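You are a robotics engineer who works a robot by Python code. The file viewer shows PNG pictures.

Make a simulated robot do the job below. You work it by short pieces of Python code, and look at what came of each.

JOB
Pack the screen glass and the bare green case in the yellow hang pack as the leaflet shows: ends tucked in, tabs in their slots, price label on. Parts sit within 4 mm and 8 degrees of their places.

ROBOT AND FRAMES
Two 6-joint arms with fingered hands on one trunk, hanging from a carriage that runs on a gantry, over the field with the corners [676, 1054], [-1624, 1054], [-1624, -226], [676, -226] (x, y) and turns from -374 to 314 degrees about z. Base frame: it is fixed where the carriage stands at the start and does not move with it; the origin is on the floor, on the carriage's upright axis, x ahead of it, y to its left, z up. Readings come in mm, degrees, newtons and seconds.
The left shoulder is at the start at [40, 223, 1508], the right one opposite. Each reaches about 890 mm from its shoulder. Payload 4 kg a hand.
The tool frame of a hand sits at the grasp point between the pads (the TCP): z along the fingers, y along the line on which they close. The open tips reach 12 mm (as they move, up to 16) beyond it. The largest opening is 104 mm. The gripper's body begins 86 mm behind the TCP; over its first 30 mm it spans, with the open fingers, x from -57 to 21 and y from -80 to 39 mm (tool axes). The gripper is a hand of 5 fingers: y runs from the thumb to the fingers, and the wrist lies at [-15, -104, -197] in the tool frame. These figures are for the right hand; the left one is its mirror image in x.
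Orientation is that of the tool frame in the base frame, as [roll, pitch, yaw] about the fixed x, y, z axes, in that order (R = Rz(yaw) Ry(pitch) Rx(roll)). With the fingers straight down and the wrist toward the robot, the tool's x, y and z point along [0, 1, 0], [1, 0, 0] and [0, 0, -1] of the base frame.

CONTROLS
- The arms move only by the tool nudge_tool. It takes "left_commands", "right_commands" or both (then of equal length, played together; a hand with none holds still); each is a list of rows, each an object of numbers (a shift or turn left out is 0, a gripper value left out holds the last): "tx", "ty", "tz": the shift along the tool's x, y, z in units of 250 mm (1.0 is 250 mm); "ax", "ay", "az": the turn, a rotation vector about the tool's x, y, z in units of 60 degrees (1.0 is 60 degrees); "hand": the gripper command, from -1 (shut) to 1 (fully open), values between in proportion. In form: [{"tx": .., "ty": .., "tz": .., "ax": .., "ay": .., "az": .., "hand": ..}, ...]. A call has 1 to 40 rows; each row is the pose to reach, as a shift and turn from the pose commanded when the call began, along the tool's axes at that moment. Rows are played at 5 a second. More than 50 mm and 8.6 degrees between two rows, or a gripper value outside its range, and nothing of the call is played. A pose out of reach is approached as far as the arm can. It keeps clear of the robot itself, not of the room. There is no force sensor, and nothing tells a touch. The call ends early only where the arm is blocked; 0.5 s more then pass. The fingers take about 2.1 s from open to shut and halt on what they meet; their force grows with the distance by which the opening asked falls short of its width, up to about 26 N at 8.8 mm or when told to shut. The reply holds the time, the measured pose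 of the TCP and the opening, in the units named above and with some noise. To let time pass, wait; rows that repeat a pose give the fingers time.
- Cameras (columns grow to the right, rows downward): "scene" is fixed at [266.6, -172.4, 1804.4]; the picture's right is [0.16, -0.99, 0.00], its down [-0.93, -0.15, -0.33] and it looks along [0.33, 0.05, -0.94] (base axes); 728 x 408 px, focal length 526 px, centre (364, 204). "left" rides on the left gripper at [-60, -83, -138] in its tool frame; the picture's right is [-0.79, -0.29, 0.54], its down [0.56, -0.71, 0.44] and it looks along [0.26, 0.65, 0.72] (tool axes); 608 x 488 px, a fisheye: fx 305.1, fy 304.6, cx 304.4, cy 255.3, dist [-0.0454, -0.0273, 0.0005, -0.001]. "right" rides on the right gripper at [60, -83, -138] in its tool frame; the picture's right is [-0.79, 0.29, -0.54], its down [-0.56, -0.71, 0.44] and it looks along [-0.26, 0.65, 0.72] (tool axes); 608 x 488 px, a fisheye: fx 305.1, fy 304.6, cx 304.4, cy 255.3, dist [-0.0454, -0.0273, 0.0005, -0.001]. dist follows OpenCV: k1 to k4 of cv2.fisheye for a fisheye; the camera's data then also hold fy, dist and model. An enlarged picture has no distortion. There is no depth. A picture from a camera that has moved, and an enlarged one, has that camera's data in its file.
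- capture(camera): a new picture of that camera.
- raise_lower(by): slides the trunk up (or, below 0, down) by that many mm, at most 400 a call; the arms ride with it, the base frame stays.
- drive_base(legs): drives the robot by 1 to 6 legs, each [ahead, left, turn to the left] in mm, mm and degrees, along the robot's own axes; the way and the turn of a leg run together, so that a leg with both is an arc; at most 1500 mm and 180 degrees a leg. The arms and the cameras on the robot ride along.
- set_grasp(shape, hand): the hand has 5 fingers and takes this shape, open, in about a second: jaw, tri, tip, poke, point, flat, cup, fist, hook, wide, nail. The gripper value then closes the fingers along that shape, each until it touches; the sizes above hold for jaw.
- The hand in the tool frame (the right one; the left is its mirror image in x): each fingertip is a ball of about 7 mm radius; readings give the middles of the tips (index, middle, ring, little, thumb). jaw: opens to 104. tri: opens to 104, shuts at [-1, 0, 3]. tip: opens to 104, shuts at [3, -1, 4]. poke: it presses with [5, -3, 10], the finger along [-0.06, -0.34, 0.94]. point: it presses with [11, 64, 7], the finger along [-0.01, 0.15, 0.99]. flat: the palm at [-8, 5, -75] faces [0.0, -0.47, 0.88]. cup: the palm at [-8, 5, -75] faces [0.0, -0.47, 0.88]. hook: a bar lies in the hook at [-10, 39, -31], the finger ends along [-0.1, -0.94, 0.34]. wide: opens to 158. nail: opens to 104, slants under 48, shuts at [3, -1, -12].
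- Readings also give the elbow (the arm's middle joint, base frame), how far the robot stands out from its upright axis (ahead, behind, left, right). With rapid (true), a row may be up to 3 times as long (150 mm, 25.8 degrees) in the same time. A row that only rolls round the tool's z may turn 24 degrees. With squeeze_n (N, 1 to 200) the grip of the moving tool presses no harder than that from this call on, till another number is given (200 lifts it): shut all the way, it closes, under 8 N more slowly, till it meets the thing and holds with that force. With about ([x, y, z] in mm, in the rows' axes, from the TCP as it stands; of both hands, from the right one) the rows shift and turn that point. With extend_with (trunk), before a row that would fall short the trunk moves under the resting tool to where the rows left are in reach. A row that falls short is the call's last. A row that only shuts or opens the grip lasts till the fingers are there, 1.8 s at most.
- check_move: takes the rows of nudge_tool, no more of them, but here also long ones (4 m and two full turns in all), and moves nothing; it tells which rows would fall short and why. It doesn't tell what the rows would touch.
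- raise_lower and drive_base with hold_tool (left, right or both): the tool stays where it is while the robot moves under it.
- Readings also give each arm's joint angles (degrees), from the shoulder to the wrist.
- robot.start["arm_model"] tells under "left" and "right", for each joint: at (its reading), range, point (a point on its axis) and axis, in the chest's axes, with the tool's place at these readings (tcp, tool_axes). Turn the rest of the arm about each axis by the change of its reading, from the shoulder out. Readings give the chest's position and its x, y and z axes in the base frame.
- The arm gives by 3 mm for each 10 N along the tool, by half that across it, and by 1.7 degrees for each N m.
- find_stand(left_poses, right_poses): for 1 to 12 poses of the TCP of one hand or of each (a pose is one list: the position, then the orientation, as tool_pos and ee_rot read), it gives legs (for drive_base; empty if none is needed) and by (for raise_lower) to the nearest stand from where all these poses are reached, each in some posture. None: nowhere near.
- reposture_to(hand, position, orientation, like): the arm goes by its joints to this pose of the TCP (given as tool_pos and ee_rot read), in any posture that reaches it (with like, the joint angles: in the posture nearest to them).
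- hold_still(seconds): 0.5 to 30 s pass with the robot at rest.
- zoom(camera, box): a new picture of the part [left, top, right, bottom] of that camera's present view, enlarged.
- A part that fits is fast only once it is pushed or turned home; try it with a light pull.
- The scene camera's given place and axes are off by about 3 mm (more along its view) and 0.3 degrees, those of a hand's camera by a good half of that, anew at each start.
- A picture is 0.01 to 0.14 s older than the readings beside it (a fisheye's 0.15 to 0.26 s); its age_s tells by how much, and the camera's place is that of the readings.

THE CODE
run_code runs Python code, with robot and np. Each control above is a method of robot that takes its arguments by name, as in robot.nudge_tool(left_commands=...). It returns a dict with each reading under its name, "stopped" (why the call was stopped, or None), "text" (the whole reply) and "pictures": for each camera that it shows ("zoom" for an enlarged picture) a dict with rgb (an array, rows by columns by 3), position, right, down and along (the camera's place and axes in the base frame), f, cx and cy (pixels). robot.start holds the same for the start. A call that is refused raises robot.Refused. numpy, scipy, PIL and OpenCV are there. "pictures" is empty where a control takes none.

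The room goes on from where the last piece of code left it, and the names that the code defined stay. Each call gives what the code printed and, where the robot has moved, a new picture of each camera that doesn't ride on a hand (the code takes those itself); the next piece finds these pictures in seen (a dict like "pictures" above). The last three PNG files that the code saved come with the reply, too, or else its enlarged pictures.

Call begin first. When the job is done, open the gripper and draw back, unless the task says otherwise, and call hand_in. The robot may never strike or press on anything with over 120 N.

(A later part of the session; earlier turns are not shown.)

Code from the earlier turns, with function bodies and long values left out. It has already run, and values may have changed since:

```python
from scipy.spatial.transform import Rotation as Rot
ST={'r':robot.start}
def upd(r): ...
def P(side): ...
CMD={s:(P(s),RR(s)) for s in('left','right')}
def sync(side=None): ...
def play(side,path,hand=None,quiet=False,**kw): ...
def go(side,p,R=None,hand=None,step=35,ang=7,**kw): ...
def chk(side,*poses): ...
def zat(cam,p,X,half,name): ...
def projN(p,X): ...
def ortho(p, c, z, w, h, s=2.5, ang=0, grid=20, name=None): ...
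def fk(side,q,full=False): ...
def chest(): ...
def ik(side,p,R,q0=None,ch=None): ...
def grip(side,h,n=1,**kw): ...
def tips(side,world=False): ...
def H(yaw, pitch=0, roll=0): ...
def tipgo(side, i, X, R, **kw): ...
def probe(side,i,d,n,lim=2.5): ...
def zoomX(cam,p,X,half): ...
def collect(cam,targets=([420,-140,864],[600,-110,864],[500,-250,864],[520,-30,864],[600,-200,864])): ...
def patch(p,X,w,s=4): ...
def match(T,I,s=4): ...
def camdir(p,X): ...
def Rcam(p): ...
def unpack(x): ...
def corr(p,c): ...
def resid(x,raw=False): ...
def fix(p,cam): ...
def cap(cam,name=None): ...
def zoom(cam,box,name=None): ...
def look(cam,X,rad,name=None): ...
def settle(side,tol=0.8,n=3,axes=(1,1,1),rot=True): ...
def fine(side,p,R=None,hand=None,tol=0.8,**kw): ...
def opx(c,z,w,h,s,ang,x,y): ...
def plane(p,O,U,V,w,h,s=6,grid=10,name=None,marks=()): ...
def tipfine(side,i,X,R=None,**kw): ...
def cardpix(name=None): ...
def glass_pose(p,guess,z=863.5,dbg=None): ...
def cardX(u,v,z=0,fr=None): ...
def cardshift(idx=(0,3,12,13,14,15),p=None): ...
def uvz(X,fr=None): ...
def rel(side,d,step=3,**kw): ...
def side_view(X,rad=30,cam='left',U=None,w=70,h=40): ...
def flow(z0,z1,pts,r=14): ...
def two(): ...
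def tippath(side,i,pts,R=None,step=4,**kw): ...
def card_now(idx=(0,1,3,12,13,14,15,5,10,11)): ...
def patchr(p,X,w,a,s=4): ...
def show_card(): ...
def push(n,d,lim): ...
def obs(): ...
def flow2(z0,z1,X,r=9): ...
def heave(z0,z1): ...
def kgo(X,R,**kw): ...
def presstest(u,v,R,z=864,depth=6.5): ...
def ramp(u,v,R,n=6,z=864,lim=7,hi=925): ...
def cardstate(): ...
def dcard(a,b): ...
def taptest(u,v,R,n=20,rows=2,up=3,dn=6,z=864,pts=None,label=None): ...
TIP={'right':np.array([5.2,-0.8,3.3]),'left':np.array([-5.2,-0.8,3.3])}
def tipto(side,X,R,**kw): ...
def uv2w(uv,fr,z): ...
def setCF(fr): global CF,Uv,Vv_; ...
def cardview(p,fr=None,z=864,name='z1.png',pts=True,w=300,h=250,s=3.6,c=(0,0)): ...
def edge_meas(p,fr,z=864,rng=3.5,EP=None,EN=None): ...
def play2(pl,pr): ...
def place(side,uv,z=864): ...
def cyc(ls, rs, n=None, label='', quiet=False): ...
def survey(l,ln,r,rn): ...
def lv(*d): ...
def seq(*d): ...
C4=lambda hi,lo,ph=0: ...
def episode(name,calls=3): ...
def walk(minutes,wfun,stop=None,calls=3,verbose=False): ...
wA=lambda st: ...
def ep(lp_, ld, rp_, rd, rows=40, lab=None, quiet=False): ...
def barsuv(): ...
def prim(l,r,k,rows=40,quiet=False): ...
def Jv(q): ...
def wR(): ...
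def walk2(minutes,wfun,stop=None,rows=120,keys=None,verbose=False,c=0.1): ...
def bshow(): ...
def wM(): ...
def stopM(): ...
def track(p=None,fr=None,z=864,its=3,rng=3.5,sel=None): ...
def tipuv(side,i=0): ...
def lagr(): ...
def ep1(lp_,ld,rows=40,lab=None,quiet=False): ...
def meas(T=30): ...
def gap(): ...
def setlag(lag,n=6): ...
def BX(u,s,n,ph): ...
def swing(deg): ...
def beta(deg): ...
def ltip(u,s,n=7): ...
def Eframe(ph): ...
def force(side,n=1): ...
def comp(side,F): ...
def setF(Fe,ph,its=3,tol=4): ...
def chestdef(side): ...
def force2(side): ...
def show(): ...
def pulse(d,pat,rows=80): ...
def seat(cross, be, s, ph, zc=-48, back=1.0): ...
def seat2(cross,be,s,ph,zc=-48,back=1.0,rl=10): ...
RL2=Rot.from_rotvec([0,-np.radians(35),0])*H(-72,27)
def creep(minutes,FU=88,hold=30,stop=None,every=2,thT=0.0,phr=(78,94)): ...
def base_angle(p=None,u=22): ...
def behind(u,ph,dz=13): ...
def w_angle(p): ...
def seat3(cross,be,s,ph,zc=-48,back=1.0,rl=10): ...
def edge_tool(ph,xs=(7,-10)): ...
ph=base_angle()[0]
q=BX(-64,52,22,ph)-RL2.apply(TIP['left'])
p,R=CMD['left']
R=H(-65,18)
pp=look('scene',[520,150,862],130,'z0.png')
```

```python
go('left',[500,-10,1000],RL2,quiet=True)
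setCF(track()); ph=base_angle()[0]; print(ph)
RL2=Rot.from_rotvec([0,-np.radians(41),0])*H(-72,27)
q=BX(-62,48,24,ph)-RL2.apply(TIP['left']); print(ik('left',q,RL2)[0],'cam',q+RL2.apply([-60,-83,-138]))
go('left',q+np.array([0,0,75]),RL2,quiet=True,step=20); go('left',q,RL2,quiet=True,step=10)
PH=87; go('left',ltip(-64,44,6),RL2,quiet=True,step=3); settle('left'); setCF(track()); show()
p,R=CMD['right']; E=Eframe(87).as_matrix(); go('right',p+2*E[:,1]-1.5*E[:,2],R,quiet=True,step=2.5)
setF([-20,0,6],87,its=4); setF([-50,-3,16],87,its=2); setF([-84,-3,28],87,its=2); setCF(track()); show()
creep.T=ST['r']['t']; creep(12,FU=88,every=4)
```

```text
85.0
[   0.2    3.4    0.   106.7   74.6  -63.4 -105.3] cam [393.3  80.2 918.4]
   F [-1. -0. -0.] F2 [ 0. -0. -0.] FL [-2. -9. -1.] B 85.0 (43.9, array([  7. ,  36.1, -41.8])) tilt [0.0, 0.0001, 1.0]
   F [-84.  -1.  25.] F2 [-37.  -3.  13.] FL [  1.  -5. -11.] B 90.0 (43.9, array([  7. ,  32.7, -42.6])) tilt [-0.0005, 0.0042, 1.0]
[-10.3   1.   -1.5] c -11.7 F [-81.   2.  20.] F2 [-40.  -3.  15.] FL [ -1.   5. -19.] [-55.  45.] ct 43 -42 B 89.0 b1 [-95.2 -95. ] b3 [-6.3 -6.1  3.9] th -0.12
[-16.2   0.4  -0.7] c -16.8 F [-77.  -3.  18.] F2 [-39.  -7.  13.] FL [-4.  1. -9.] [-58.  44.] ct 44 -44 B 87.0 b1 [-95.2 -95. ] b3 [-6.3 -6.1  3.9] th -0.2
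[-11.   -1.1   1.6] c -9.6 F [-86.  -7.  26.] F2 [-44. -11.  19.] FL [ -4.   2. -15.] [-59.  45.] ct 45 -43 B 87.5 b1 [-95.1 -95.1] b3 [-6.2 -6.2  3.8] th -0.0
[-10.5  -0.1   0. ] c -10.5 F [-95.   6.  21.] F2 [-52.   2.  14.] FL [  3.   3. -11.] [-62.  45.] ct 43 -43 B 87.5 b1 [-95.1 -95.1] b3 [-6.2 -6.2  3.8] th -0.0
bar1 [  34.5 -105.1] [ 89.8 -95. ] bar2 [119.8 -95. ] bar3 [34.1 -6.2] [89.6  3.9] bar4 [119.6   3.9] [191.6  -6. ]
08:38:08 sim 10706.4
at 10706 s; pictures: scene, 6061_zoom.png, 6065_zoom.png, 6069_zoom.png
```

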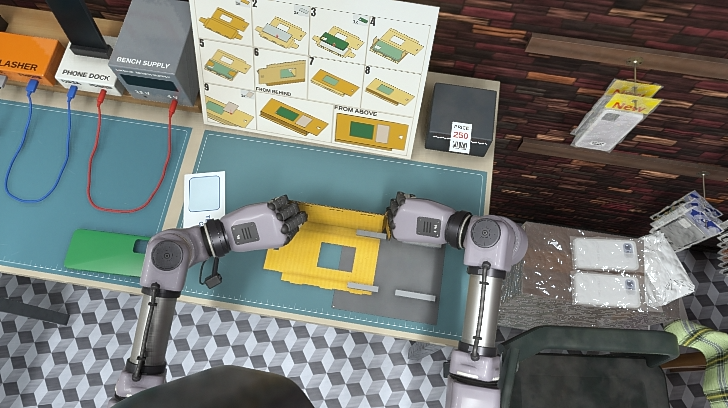

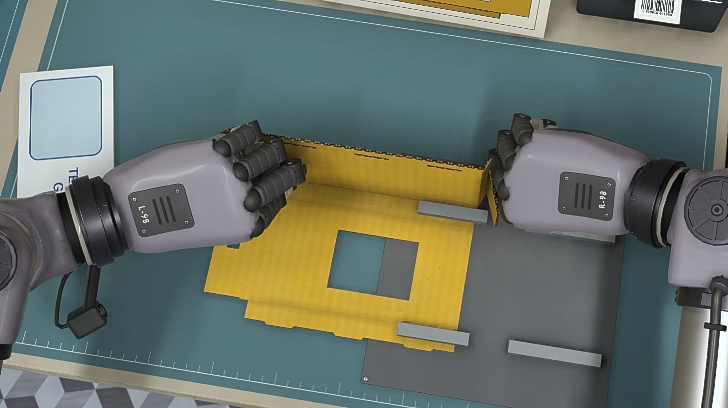

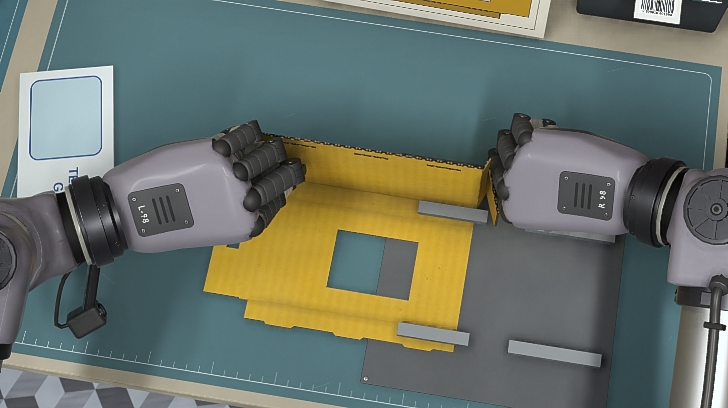

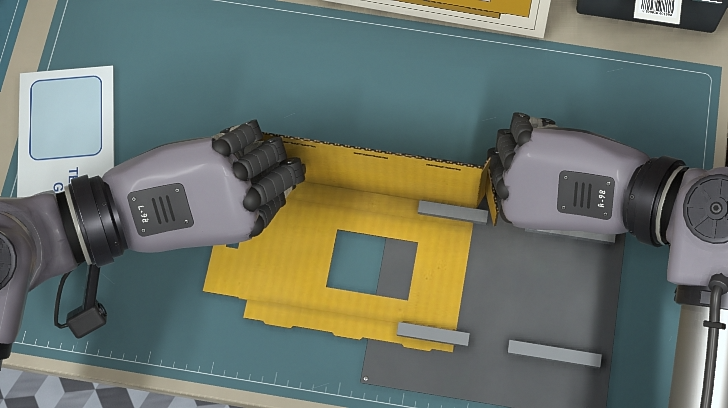

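```python
creep(20,FU=88,every=4,thT=-0.6,stop=lambda:barsuv()[3][1][0]>70)
```

```text
[-13.6   0.5  -0.7] c -14.2 F [-87.  -1.  20.] F2 [-42.  -6.  14.] FL [ -7.  -2. -11.] [-62.  45.] ct 44 -45 B 87.5 b1 [-95.2 -95. ] b3 [-6.3 -6.1  3.9] th -0.2
[-18.6   0.7  -1. ] c -19.5 F [-78.  -2.  19.] F2 [-39.  -6.  14.] FL [ -4.   3. -10.] [-64.  45.] ct 44 -45 B 87.5 b1 [-95.2 -94.9] b3 [-6.3 -6.   4. ] th -0.32
[-15.    1.4  -0.7] c -15.6 F [-82.   1.  19.] F2 [-42.  -4.  13.] FL [-11.  -1. -12.] [-63.  44.] ct 43 -46 B 87.5 b1 [-95.3 -94.9] b3 [-6.4 -6.   4. ] th -0.4
[-10.1  -0.3   0.5] c -9.7 F [-88.   1.  24.] F2 [-44.  -3.  15.] FL [-2.  0. -6.] [-64.  45.] ct 43 -46 B 88.5 b1 [-95.3 -94.9] b3 [-6.4 -6.   4. ] th -0.34
[-11.    0.4  -0.5] c -11.5 F [-81.  -1.  29.] F2 [-41.  -5.  22.] FL [-11.   4. -19.] [-64.  45.] ct 44 -48 B 89.0 b1 [-95.3 -94.9] b3 [-6.4 -6.   4. ] th -0.41
[-10.4   0.8  -0.7] c -11.0 F [-93.  -2.  27.] F2 [-52.  -6.  20.] FL [-10.   3. -14.] [-66.  45.] ct 44 -46 B 89.0 b1 [-95.3 -94.8] b3 [-6.4 -5.9  4.1] th -0.49
[-9.1  1.3 -0.9] c -9.9 F [-90.   2.  18.] F2 [-51.  -2.  11.] FL [ -8.   3. -14.] [-68.  44.] ct 43 -46 B 88.5 b1 [-95.4 -94.8] b3 [-6.5 -5.9  4.1] th -0.61
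[-9.   0.7 -0.5] c -9.5 F [-80.  -2.  18.] F2 [-39.  -7.  10.] FL [-12.  -9. -10.] [-66.  47.] ct 44 -49 B 88.5 b1 [-95.4 -94.7] b3 [-6.5 -5.9  4.1] th -0.67
bar1 [  47.8 -105.4] [103.  -94.8] bar2 [133.  -94.4] bar3 [46.5 -6.5] [101.9   4.1] bar4 [131.9   4.5] [204.   -4.7]
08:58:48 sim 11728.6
at 11729 s; pictures: scene, 6207_zoom.png, 6211_zoom.png, 6215_zoom.png
```

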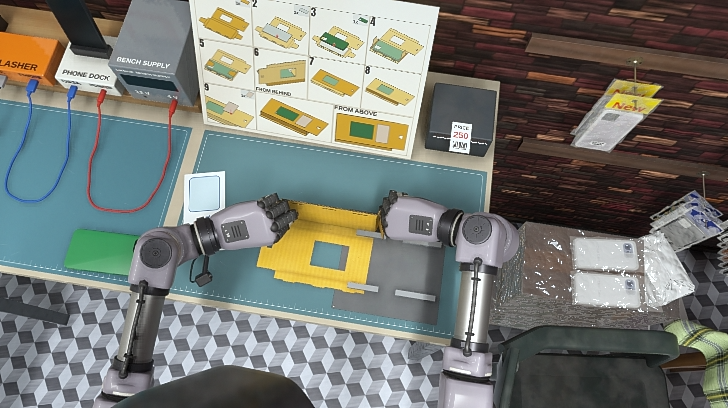

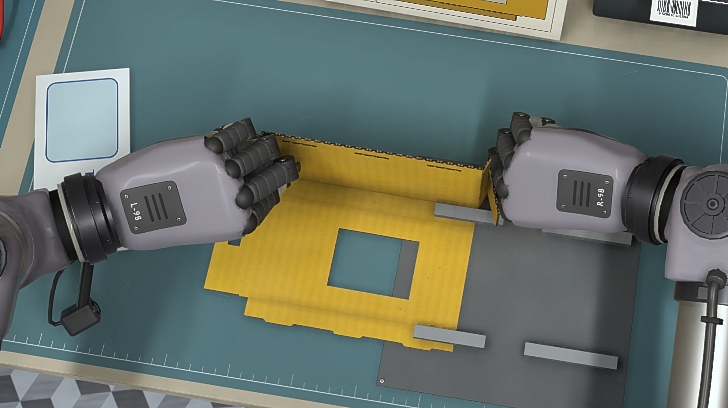

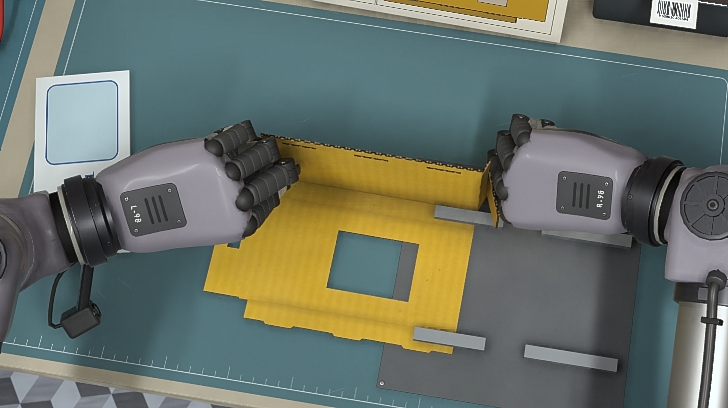

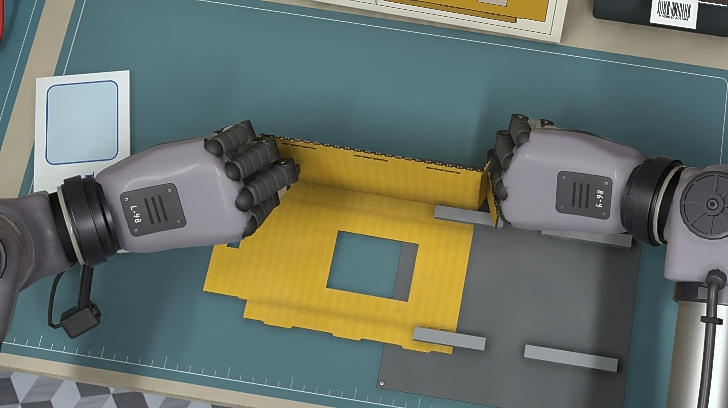

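```python
creep(24,FU=88,every=6,thT=-0.3,stop=lambda:max(barsuv()[3][1][0],barsuv()[1][1][0])>72)
```

```text
[-10.3  -0.5   0.3] c -10.1 F [-87.   1.  14.] F2 [-47.  -3.   8.] FL [-12.  -3. -10.] [-66.  45.] ct 44 -49 B 88.5 b1 [-95.3 -94.8] b3 [-6.4 -5.9  4.1] th -0.61
[-9.9 -0.7  0.6] c -9.3 F [-84.  -2.  20.] F2 [-44.  -8.  15.] FL [ -4. -13.  -2.] [-66.  47.] ct 45 -52 B 87.5 b1 [-95.3 -94.8] b3 [-6.4 -5.9  4.1] th -0.49
[-9.2 -0.4  0.3] c -9.0 F [-87.  -7.  20.] F2 [-47. -12.  15.] FL [-10.   0. -10.] [-66.  44.] ct 46 -53 B 87.0 b1 [-95.3 -94.8] b3 [-6.4 -6.   4. ] th -0.44
[-9.8 -0.1 -0.1] c -9.8 F [-86.  -7.  23.] F2 [-45. -13.  18.] FL [-10.  -9.  -5.] [-65.  45.] ct 48 -56 B 87.5 b1 [-95.2 -94.8] b3 [-6.3 -5.9  4.1] th -0.45
[-9.8 -0.3  0.2] c -9.7 F [-87.  -3.  24.] F2 [-51.  -8.  20.] FL [-12.  -8.  -6.] [-63.  45.] ct 48 -56 B 87.0 b1 [-95.2 -94.8] b3 [-6.3 -5.9  4.1] th -0.42
[-10.1  -1.6   1.2] c -9.1 F [-85.   1.  16.] F2 [-44.  -5.  12.] FL [-11.  -7.  -8.] [-62.  45.] ct 47 -55 B 87.5 b1 [-95.1 -94.9] b3 [-6.2 -6.   4. ] th -0.21
[-9.3  1.1 -0.7] c -10.0 F [-88.   2.  13.] F2 [-48.  -5.  10.] FL [-6. -4. -7.] [-61.  44.] ct 48 -57 B 87.5 b1 [-95.2 -94.9] b3 [-6.3 -6.   4. ] th -0.34
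[-9.4 -0.  -0.1] c -9.5 F [-82.   1.  20.] F2 [-44.  -3.  13.] FL [-9. -6. -5.] [-60.  45.] ct 49 -59 B 87.0 b1 [-95.2 -94.8] b3 [-6.3 -5.9  4.1] th -0.36
bar1 [  61.6 -105.2] [116.9 -94.8] bar2 [146.8 -94.6] bar3 [60.8 -6.3] [116.2   4.1] bar4 [146.2   4.3] [218.3  -5.3]
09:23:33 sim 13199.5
at 13199 s; pictures: scene, 6396_zoom.png, 6400_zoom.png, 6404_zoom.png
```

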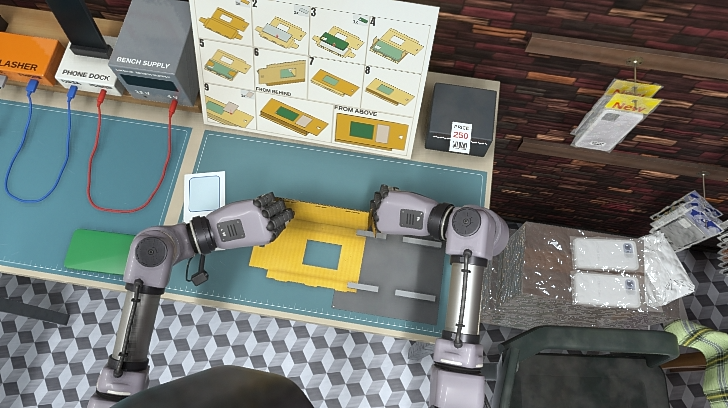

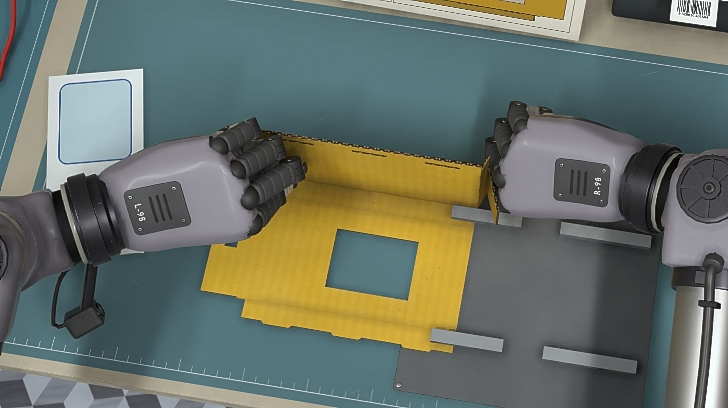

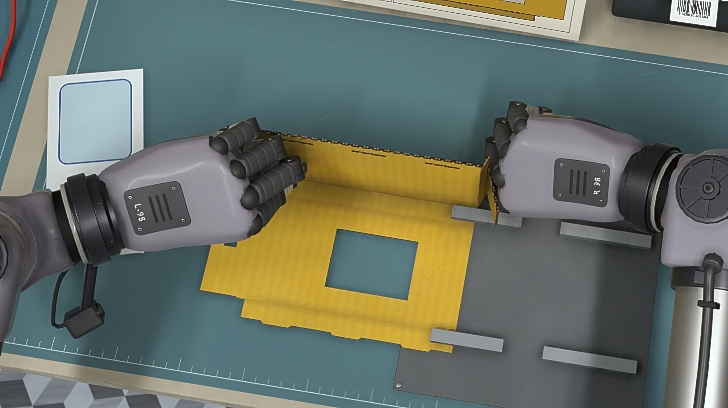

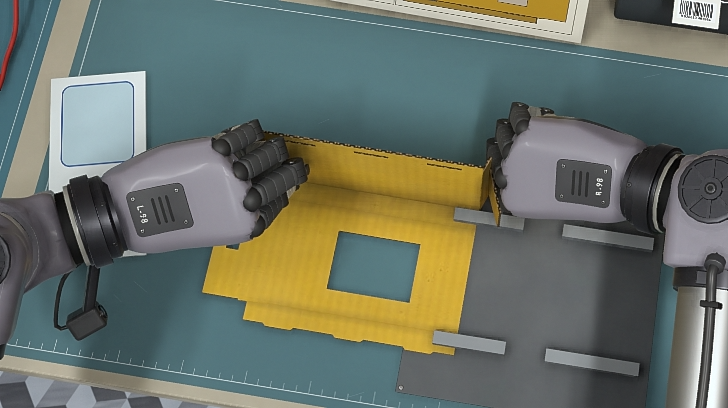

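```python
setF([-6,0,1],87,its=4); setCF(track()); ph=base_angle()[0]; print(edge_tool(ph)[0])
p,Q=seat2(45,23,45,87,zc=-45,back=4.5); p=p-4*Eframe(87).as_matrix()[:,2]; print(p-CMD['right'][0])
go('right',p,Q,quiet=True,step=2.5); setCF(track()); show()
setF([-20,0,6],87,its=4); setF([-50,-3,15],87,its=2); setF([-84,-3,22],87,its=2); setCF(track()); show()
creep.T=ST['r']['t']; creep(24,FU=88,every=6,thT=-0.3,stop=lambda:max(barsuv()[3][1][0],barsuv()[1][1][0])>73.5)
```

```text
(50.0, array([  7. ,  38.3, -59.3]))
[-11.8  -1.1   6.2]
   F [-14.  -5.   7.] F2 [-5. -8. 10.] FL [-8. -8. -7.] B 87.5 (48.3, array([  7. ,  34.8, -47.9])) tilt [0.0004, 0.0008, 1.0]
   F [-83.  -3.  24.] F2 [-49.  -8.  21.] FL [-11.  -6.  -6.] B 88.5 (49.4, array([  7. ,  36.6, -49.5])) tilt [0.0002, 0.0031, 1.0]
[-9.6 -0.2  0.1] c -9.5 F [-91.   2.  18.] F2 [-45.  -3.  11.] FL [ -3. -11.  -6.] [-71.  44.] ct 47 -49 B 87.5 b1 [-95.2 -94.8] b3 [-6.3 -5.9  4.1] th -0.42
[-9.1  0.6 -0.5] c -9.5 F [-86.   2.  17.] F2 [-46.  -3.  12.] FL [-10.   7. -16.] [-60.  44.] ct 48 -52 B 87.5 b1 [-95.2 -94.7] b3 [-6.3 -5.8  4.2] th -0.51
[-8.7 -0.1  0.1] c -8.5 F [-92.  -3.  19.] F2 [-50.  -8.  14.] FL [-12.  -4.  -3.] [-59.  44.] ct 49 -53 B 86.5 b1 [-95.2 -94.7] b3 [-6.3 -5.8  4.2] th -0.48
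[-8.1 -0.6  0.4] c -7.7 F [-81.   2.  15.] F2 [-42.  -3.  10.] FL [-5. -1. -8.] [-60.  44.] ct 48 -53 B 86.5 b1 [-95.2 -94.8] b3 [-6.3 -5.9  4.1] th -0.41
[-7.8 -0.  -0.1] c -7.8 F [-87.  -4.  18.] F2 [-46. -10.  13.] FL [-10.   2.  -7.] [-58.  44.] ct 50 -55 B 87.0 b1 [-95.2 -94.7] b3 [-6.3 -5.8  4.2] th -0.42
[-8.9 -0.6  0.4] c -8.5 F [-87.  -4.  15.] F2 [-43.  -9.   9.] FL [-9.  3. -9.] [-56.  44.] ct 50 -56 B 87.0 b1 [-95.1 -94.8] b3 [-6.2 -5.9  4.1] th -0.35
[-9.1  0.4 -0.3] c -9.3 F [-83.  -4.  20.] F2 [-44.  -9.  16.] FL [-10.   3.  -9.] [-55.  44.] ct 51 -58 B 87.5 b1 [-95.2 -94.8] b3 [-6.3 -5.9  4.1] th -0.4
bar1 [  73.2 -105.2] [128.4 -94.8] bar2 [158.4 -94.6] bar3 [72.3 -6.3] [127.8   4.1] bar4 [157.8   4.3] [229.8  -5.3]
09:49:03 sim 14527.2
at 14527 s; pictures: scene, 6585_zoom.png, 6588_zoom.png, 6592_zoom.png
```

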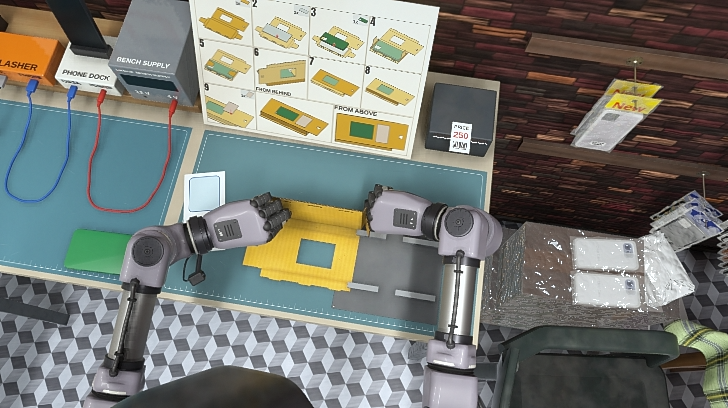

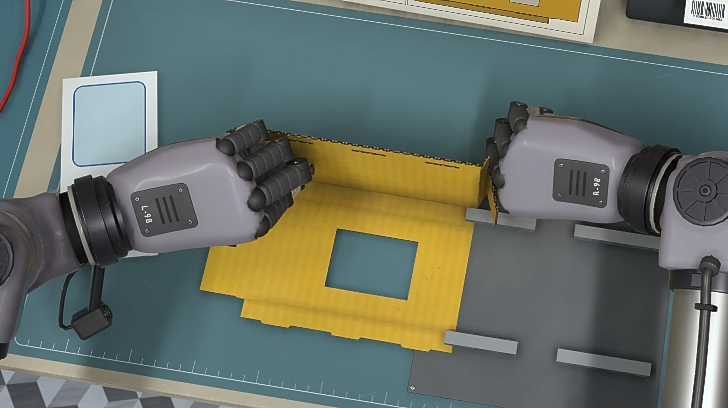

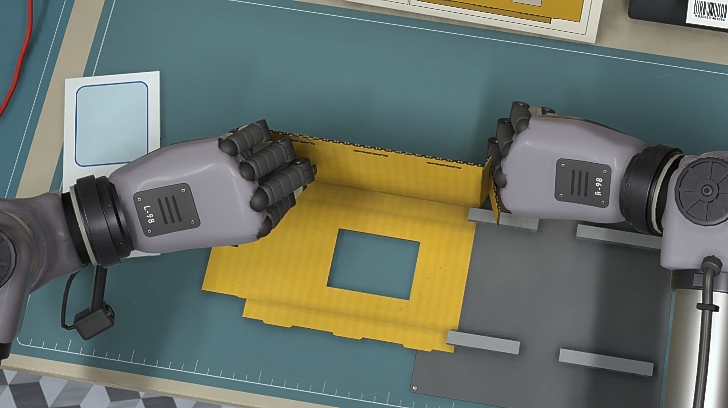

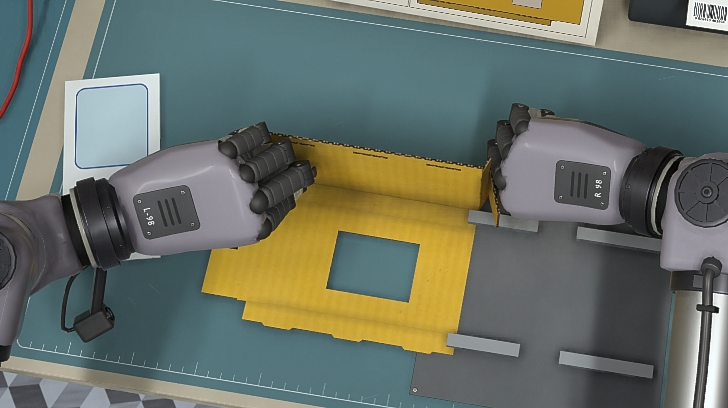

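```python
setF([-68,-3,15],87,its=2); creep.T=ST['r']['t']; creep(16,FU=68,hold=15,every=6,thT=-0.1); print(creep.why)
z=look('scene',cardX(0,-20,864),190,'z1.png')
```

```text
[-11.5  -0.2   0. ] c -11.5 F [-69.  -2.  18.] F2 [-38.  -6.  15.] FL [-11.   2. -11.] [-55.  44.] ct 51 -59 B 86.5 b1 [-95.2 -94.8] b3 [-6.3 -5.9  4.1] th -0.38
[-10.1  -0.9   0.7] c -9.5 F [-70.   2.  12.] F2 [-39.  -3.   9.] FL [-13.   3. -10.] [-54.  44.] ct 50 -58 B 86.5 b1 [-95.2 -94.9] b3 [-6.3 -6.   4. ] th -0.31
[-10.   -0.8   0.6] c -9.5 F [-67.  -1.  13.] F2 [-33.  -4.   6.] FL [-12.  -4.  -7.] [-53.  45.] ct 50 -60 B 86.0 b1 [-95.2 -94.9] b3 [-6.3 -6.   4. ] th -0.26
[-9.1  0.8 -0.3] c -9.4 F [-67.  -4.  17.] F2 [-34.  -8.  12.] FL [-12.  -3.  -8.] [-52.  45.] ct 51 -61 B 86.0 b1 [-95.2 -94.9] b3 [-6.3 -6.1  3.9] th -0.29
[-5.4  0.9 -0.2] c -5.6 F [-67.  -8.  14.] F2 [-34. -13.  12.] FL [-12.  -5.  -4.] [-51.  45.] ct 53 -63 B 86.0 b1 [-95.3 -95. ] b3 [-6.4 -6.1  3.9] th -0.31
[-5.   0.6 -0. ] c -5.0 F [-66.  -6.  11.] F2 [-32. -11.   7.] FL [-12.  -5.  -3.] [-51.  45.] ct 54 -63 B 85.5 b1 [-95.3 -95. ] b3 [-6.4 -6.1  3.9] th -0.31
load dropped [-65.9  -6.   11.2] [  7.   39.  -63.1] 85.5
bar1 [  77.8 -105.3] [133.1 -95. ] bar2 [163.1 -94.9] bar3 [77.1 -6.4] [132.5   3.9] bar4 [162.5   4. ] [234.6  -5.6]
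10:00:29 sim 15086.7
slip
at 15087 s; pictures: scene, z1.png
```

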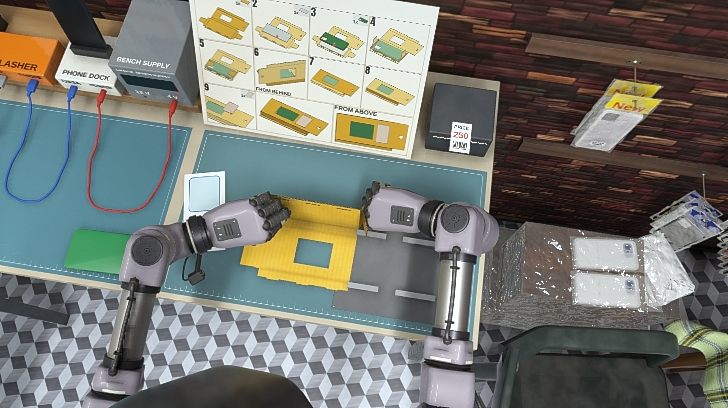

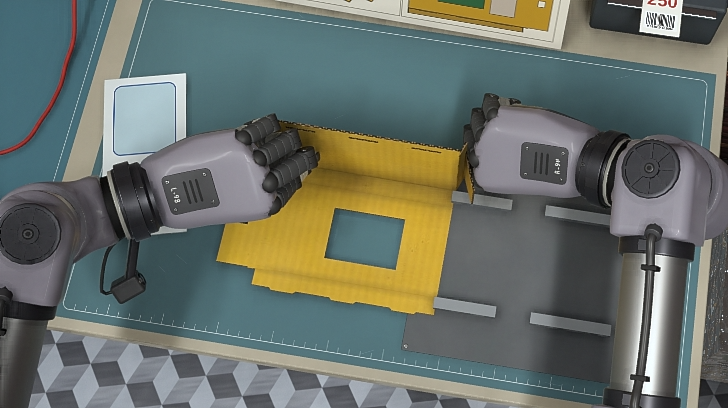

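```python
setF([-6,0,1],86,its=4); setCF(track()); ph=base_angle()[0]; print(edge_tool(ph)[0]); bshow()
p,Q=seat2(45,23,44,86,zc=-45,back=4.5); p=p-4*Eframe(87).as_matrix()[:,2]; print(p-CMD['right'][0])
go('right',p,Q,quiet=True,step=2.5); setCF(track()); show()
setF([-20,0,6],87,its=3); setF([-45,-3,13],87,its=2); setF([-66,-3,17],87,its=1); setCF(track()); show()
creep.T=ST['r']['t']; creep(10,FU=68,hold=12,every=5,thT=-0.1); print(creep.why)
z=look('scene',cardX(0,-20,864),190,'z1.png')
```

```text
(53.7, array([  7. ,  39.6, -63.7]))
bar1 [  77.9 -105.4] [133.2 -95. ] bar2 [163.2 -94.8] bar3 [77.  -6.5] [132.5   3.9] bar4 [162.5   4.1] [234.5  -5.4]
[-14.1  -0.    4.1]
   F [-24.   3.   5.] F2 [-16.  -1.   9.] FL [-13.  -5.  -7.] B 88.5 (46.9, array([  7. ,  36.9, -48.5])) tilt [0.0005, 0.0008, 1.0]
   F [-55. -12.  14.] F2 [-30. -16.  12.] FL [-10.   3.  -6.] B 88.0 (47.6, array([  7. ,  35.7, -48.4])) tilt [0.0002, 0.0022, 1.0]
track trouble (314, 0.337)
bar1 [  78.  -105.4] [133.2 -95. ] bar2 [163.2 -94.8] bar3 [77.1 -6.5] [132.5   3.9] bar4 [162.5   4.1] [234.6  -5.4]
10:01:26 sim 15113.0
track
at 15113 s; pictures: scene, z1.png
```

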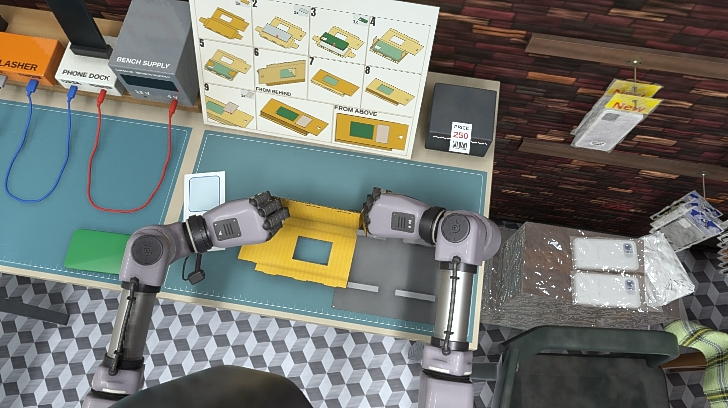

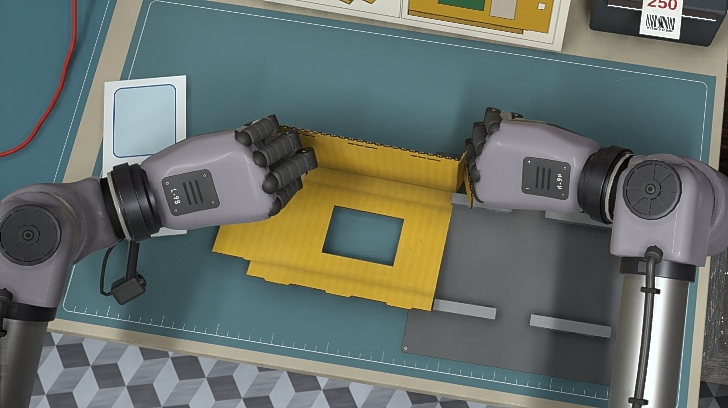

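```python
upd(robot.hold_still(seconds=1)); print(force('right',2).round(),force2('right').round(),force2('left').round(),ST['r']['chest axes'][2])
z=look('scene',cardX(70,-10,864),50,'z1.png'); z=look('right',cardX(60,-30,868),80,'z2.png'); z=look('left',cardX(70,-10,868),60,'z0.png')
```

```text
[-4. 58.  1.] [ 1. 27. -3.] [ 3. 12.  1.] [-0.0001, 0.0027, 1.0]
at 15114 s; pictures: scene, z1.png, z2.png, z0.png
```

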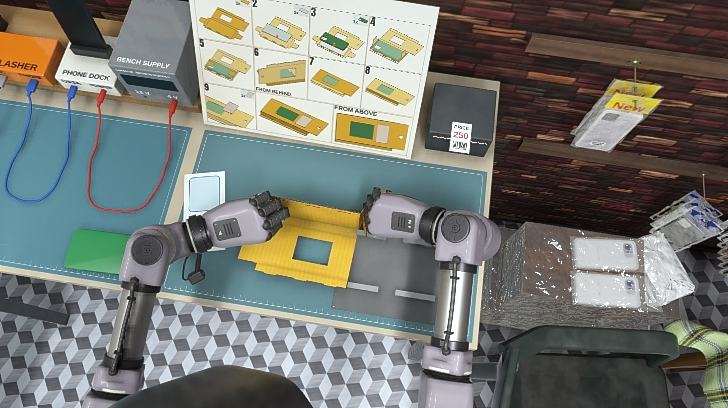

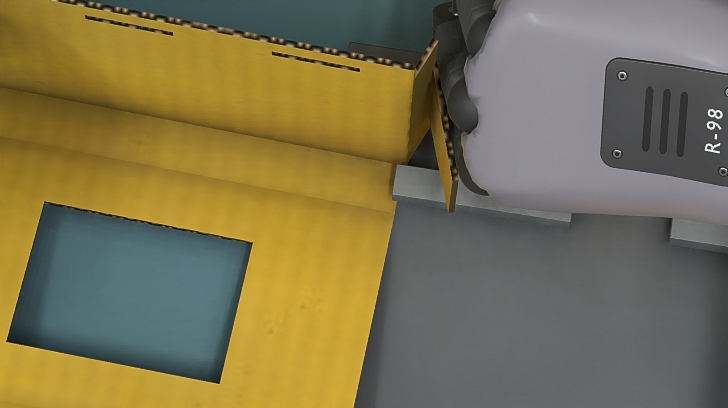

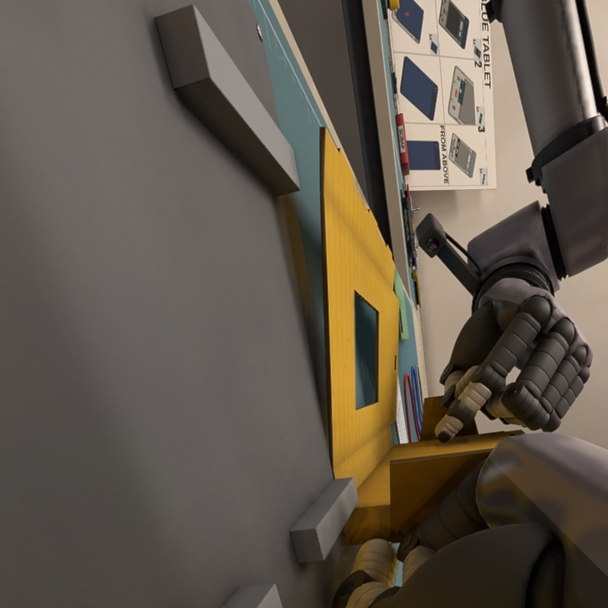

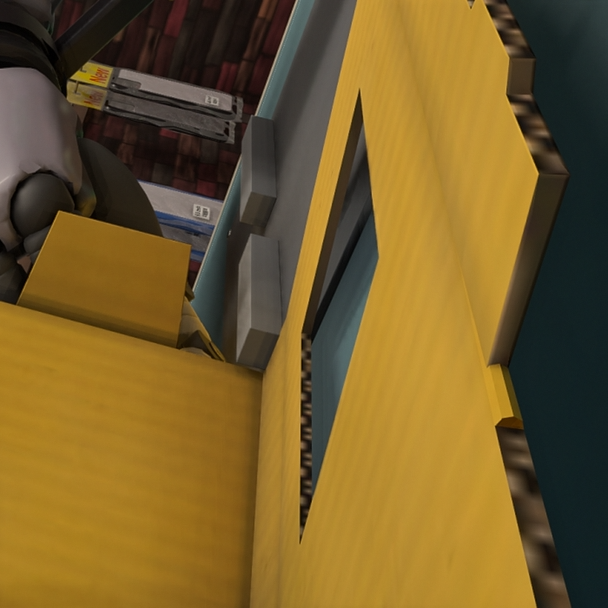

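```python
y0=P('right')[1]
for k in range(30):
    upd(robot.hold_still(seconds=8)); F=force('right')
    if k%3==0: print(k,F.round(),round(P('right')[1]-y0,1),ST['r']['chest axes'][2])
    if F[1]<25: print('free',F.round(),P('right')[1]-y0); break
    if P('right')[1]-y0>3.5: print('moved'); break
z=look('scene',cardX(0,-20,864),190,'z1.png'); z=look('scene',cardX(70,-10,864),50,'z0.png')
```

```text
0 [-2. 56.  1.] 0.2 [0.0, 0.0026, 1.0]
3 [-2. 62.  4.] -0.7 [0.0, 0.0025, 1.0]
6 [5. 7. 1.] 8.4 [0.0, 0.0, 1.0]
free [5. 7. 1.] 8.399999999999977
at 15170 s; pictures: scene, z1.png, z0.png
```

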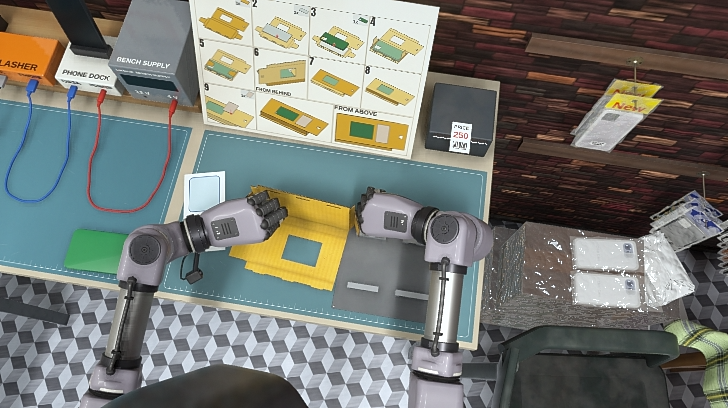

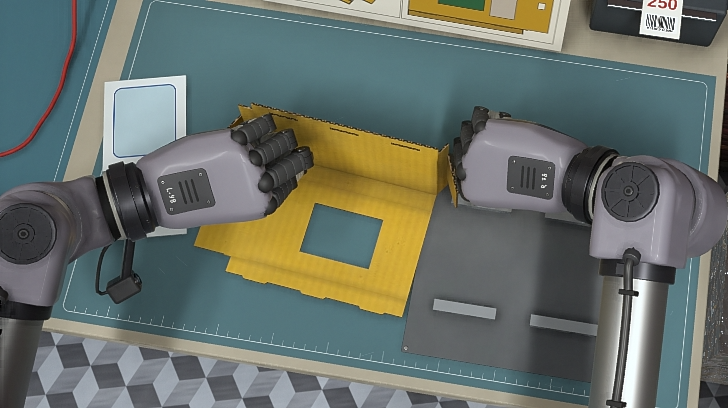

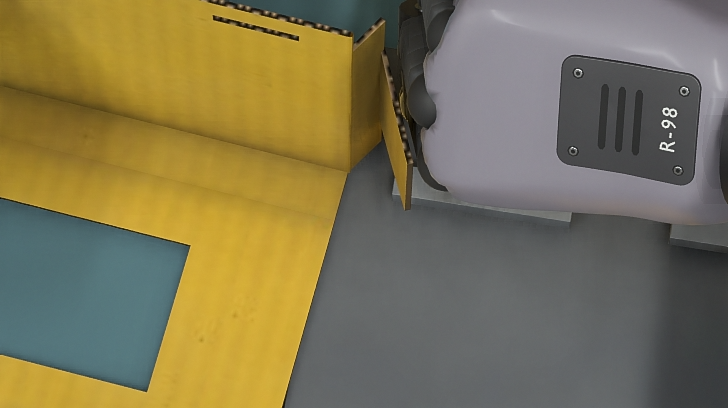

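```python
sync(); p,R=CMD['right']; go('right',p+np.array([3,-25,12]),R,quiet=True,step=8); go('right',[560,-270,990],H(70,18),quiet=True)
p,R=CMD['left']; go('left',p+np.array([-14,-5,6]),R,quiet=True,step=5); go('left',p+np.array([-35,-10,95]),R,quiet=True,step=12)
go('left',[470,215,990],H(-60,25),quiet=True); upd(robot.hold_still(seconds=1))
pp=look('scene',[540,0,864],200,'z0.png'); z=look('right',[540,-20,880],150,'z1.png'); z=look('left',[540,-20,880],150,'z2.png')
```

```text
at 15180 s; pictures: scene, z0.png, z1.png, z2.png
```

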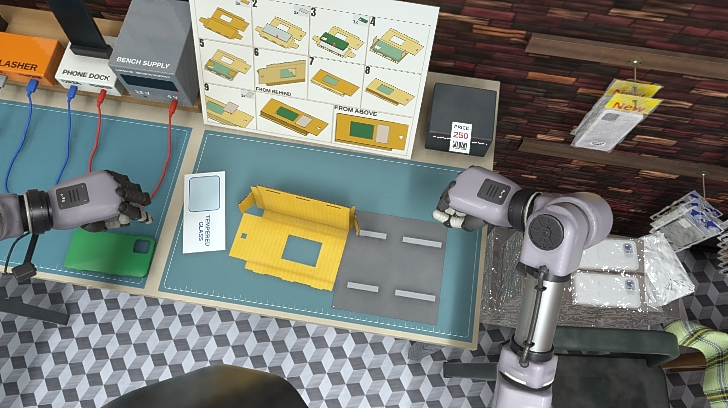

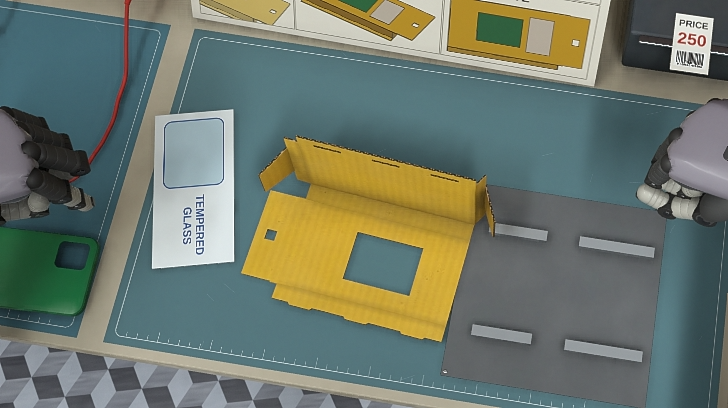

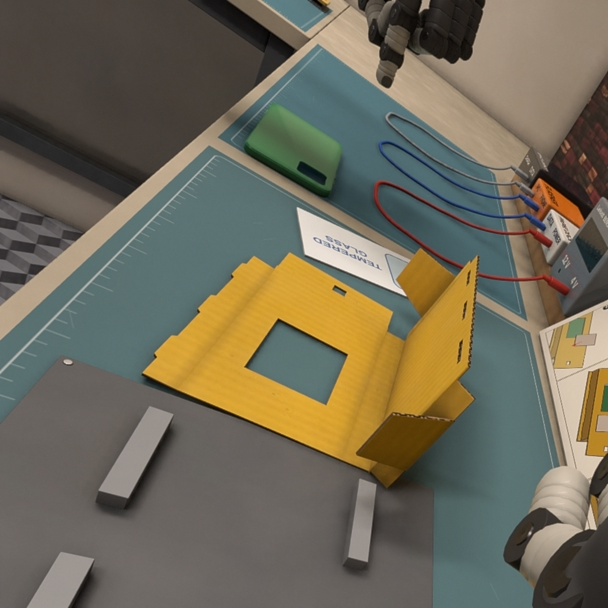

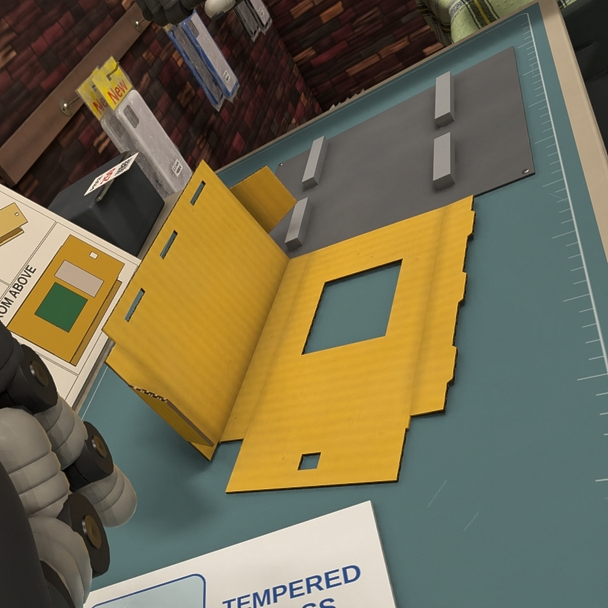

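```python
a=zoom('scene',[192,0,330,80],'z0.png'); b=zoom('scene',[305,0,443,80],'z1.png'); c=zoom('scene',[195,55,425,165],'z2.png')
```

```text
at 15180 s; pictures: z0.png, z1.png, z2.png
```

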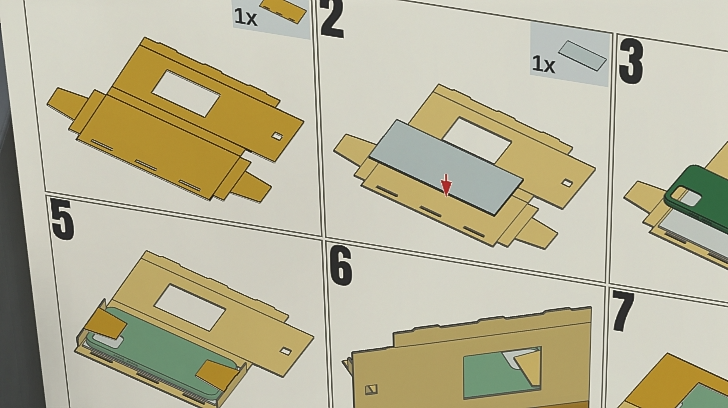

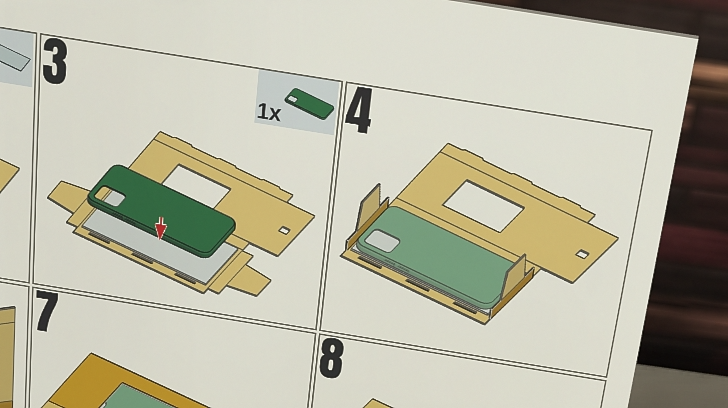

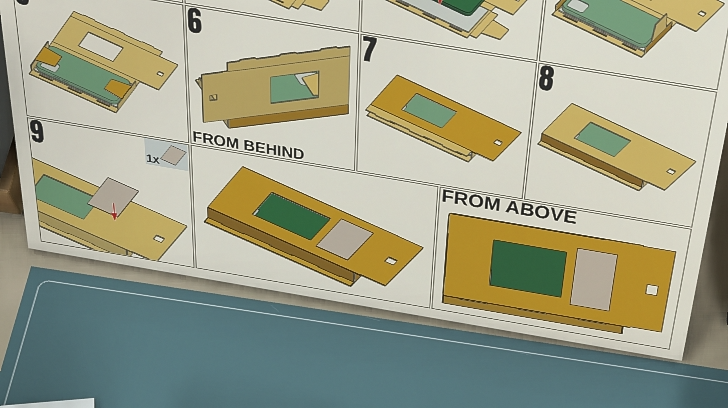

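```python
pp=look('scene',[530,0,864],170)
ZC=862.2
im=ortho(pp,[520,-10],ZC,300,260,3.4,ang=0,grid=20,name='z0.png')
fr=None
for g in (((540,-20),-6.0),):
    fr=g
    for rng in (9,5,3.5):
        fr2=track(pp,(np.array(fr[0],float),fr[1]),ZC,3,rng)
        if fr2 is None: break
        fr=fr2; print(fr,track.info)
cardview(pp,fr,z=ZC,pts=True,name='z1.png')
```

```text
(array([538. , -27.8]), np.float64(-5.246755335303244)) (479, 0.049)
(array([538. , -27.8]), np.float64(-5.246780582691555)) (479, 0.049)
(array([538. , -27.8]), np.float64(-5.246780494342489)) (479, 0.049)
at 15180 s; pictures: z0.png, z1.png
```

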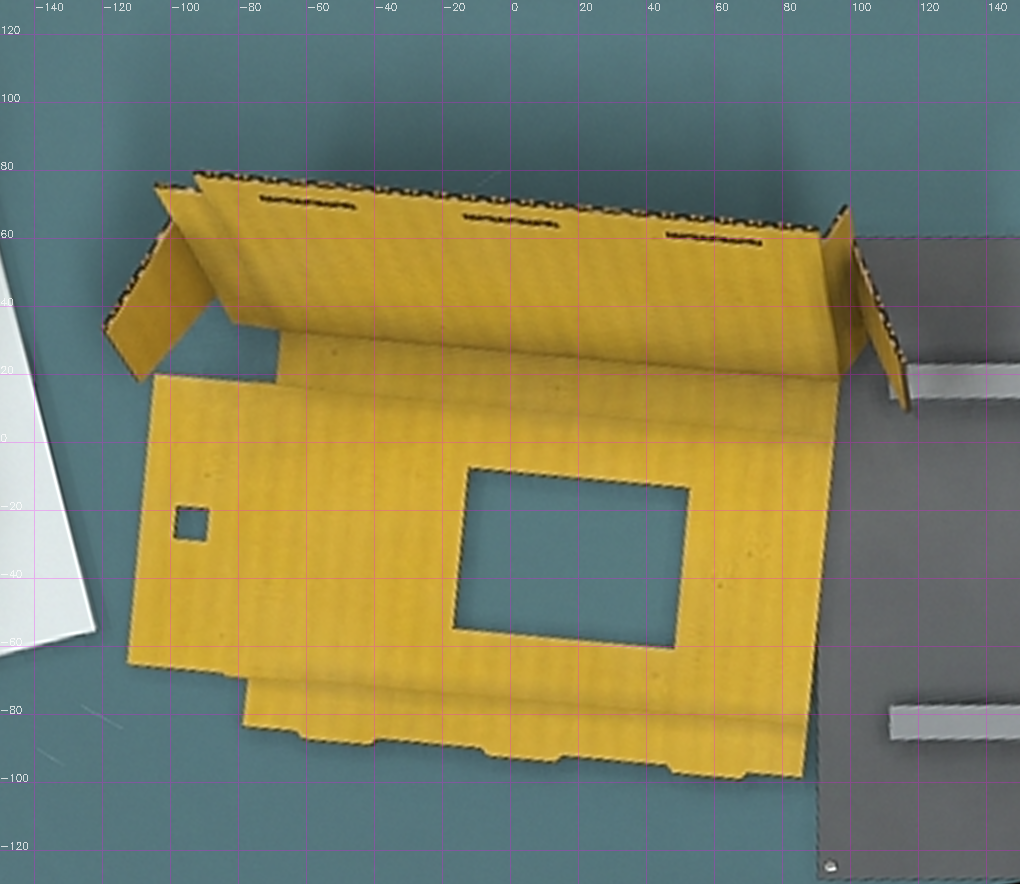

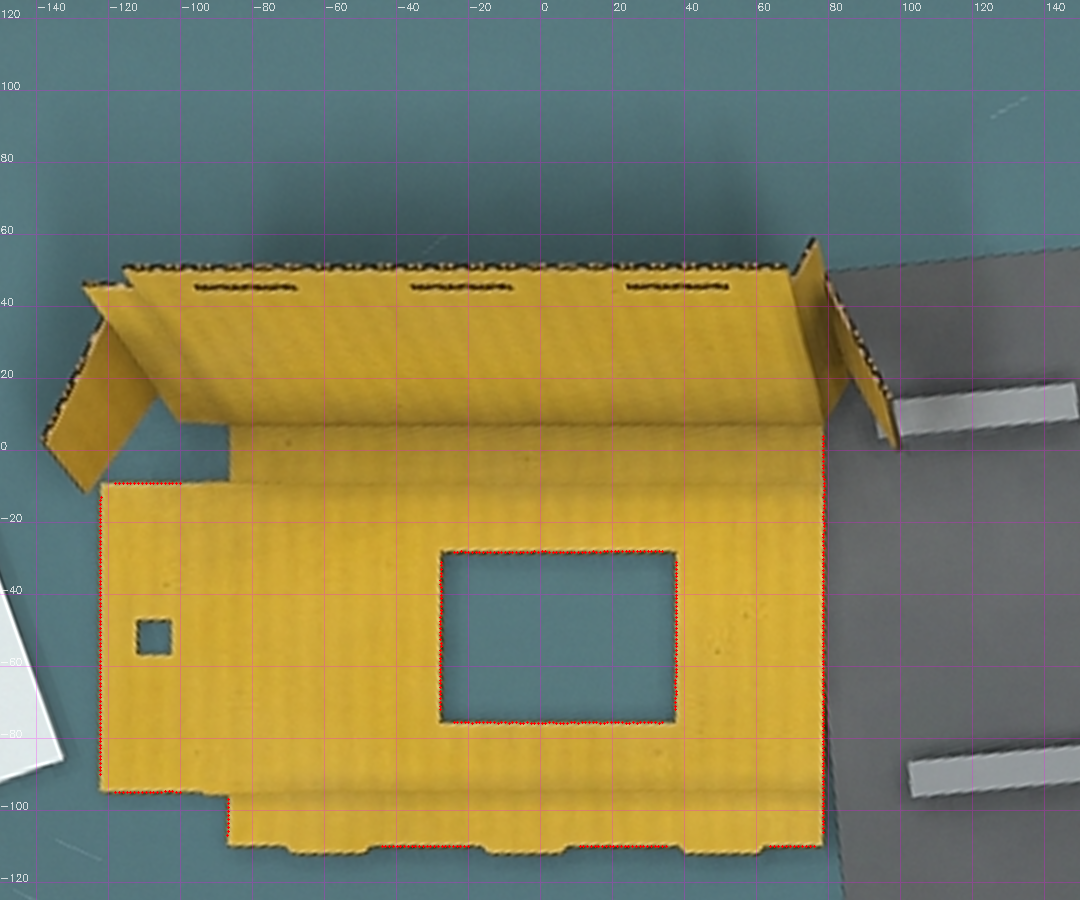

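```python
import inspect
p=cap('scene','s0.png')
pp=look('scene',(520,0,862),170,'z0.png')
fr=((538.0,-27.8),-5.25)
setCF(fr)
ortho(p,(540,20),862,760,460,s=1.6,name='o0.png',grid=50)
```

```text
at 15180 s; pictures: s0.png, z0.png, o0.png
```

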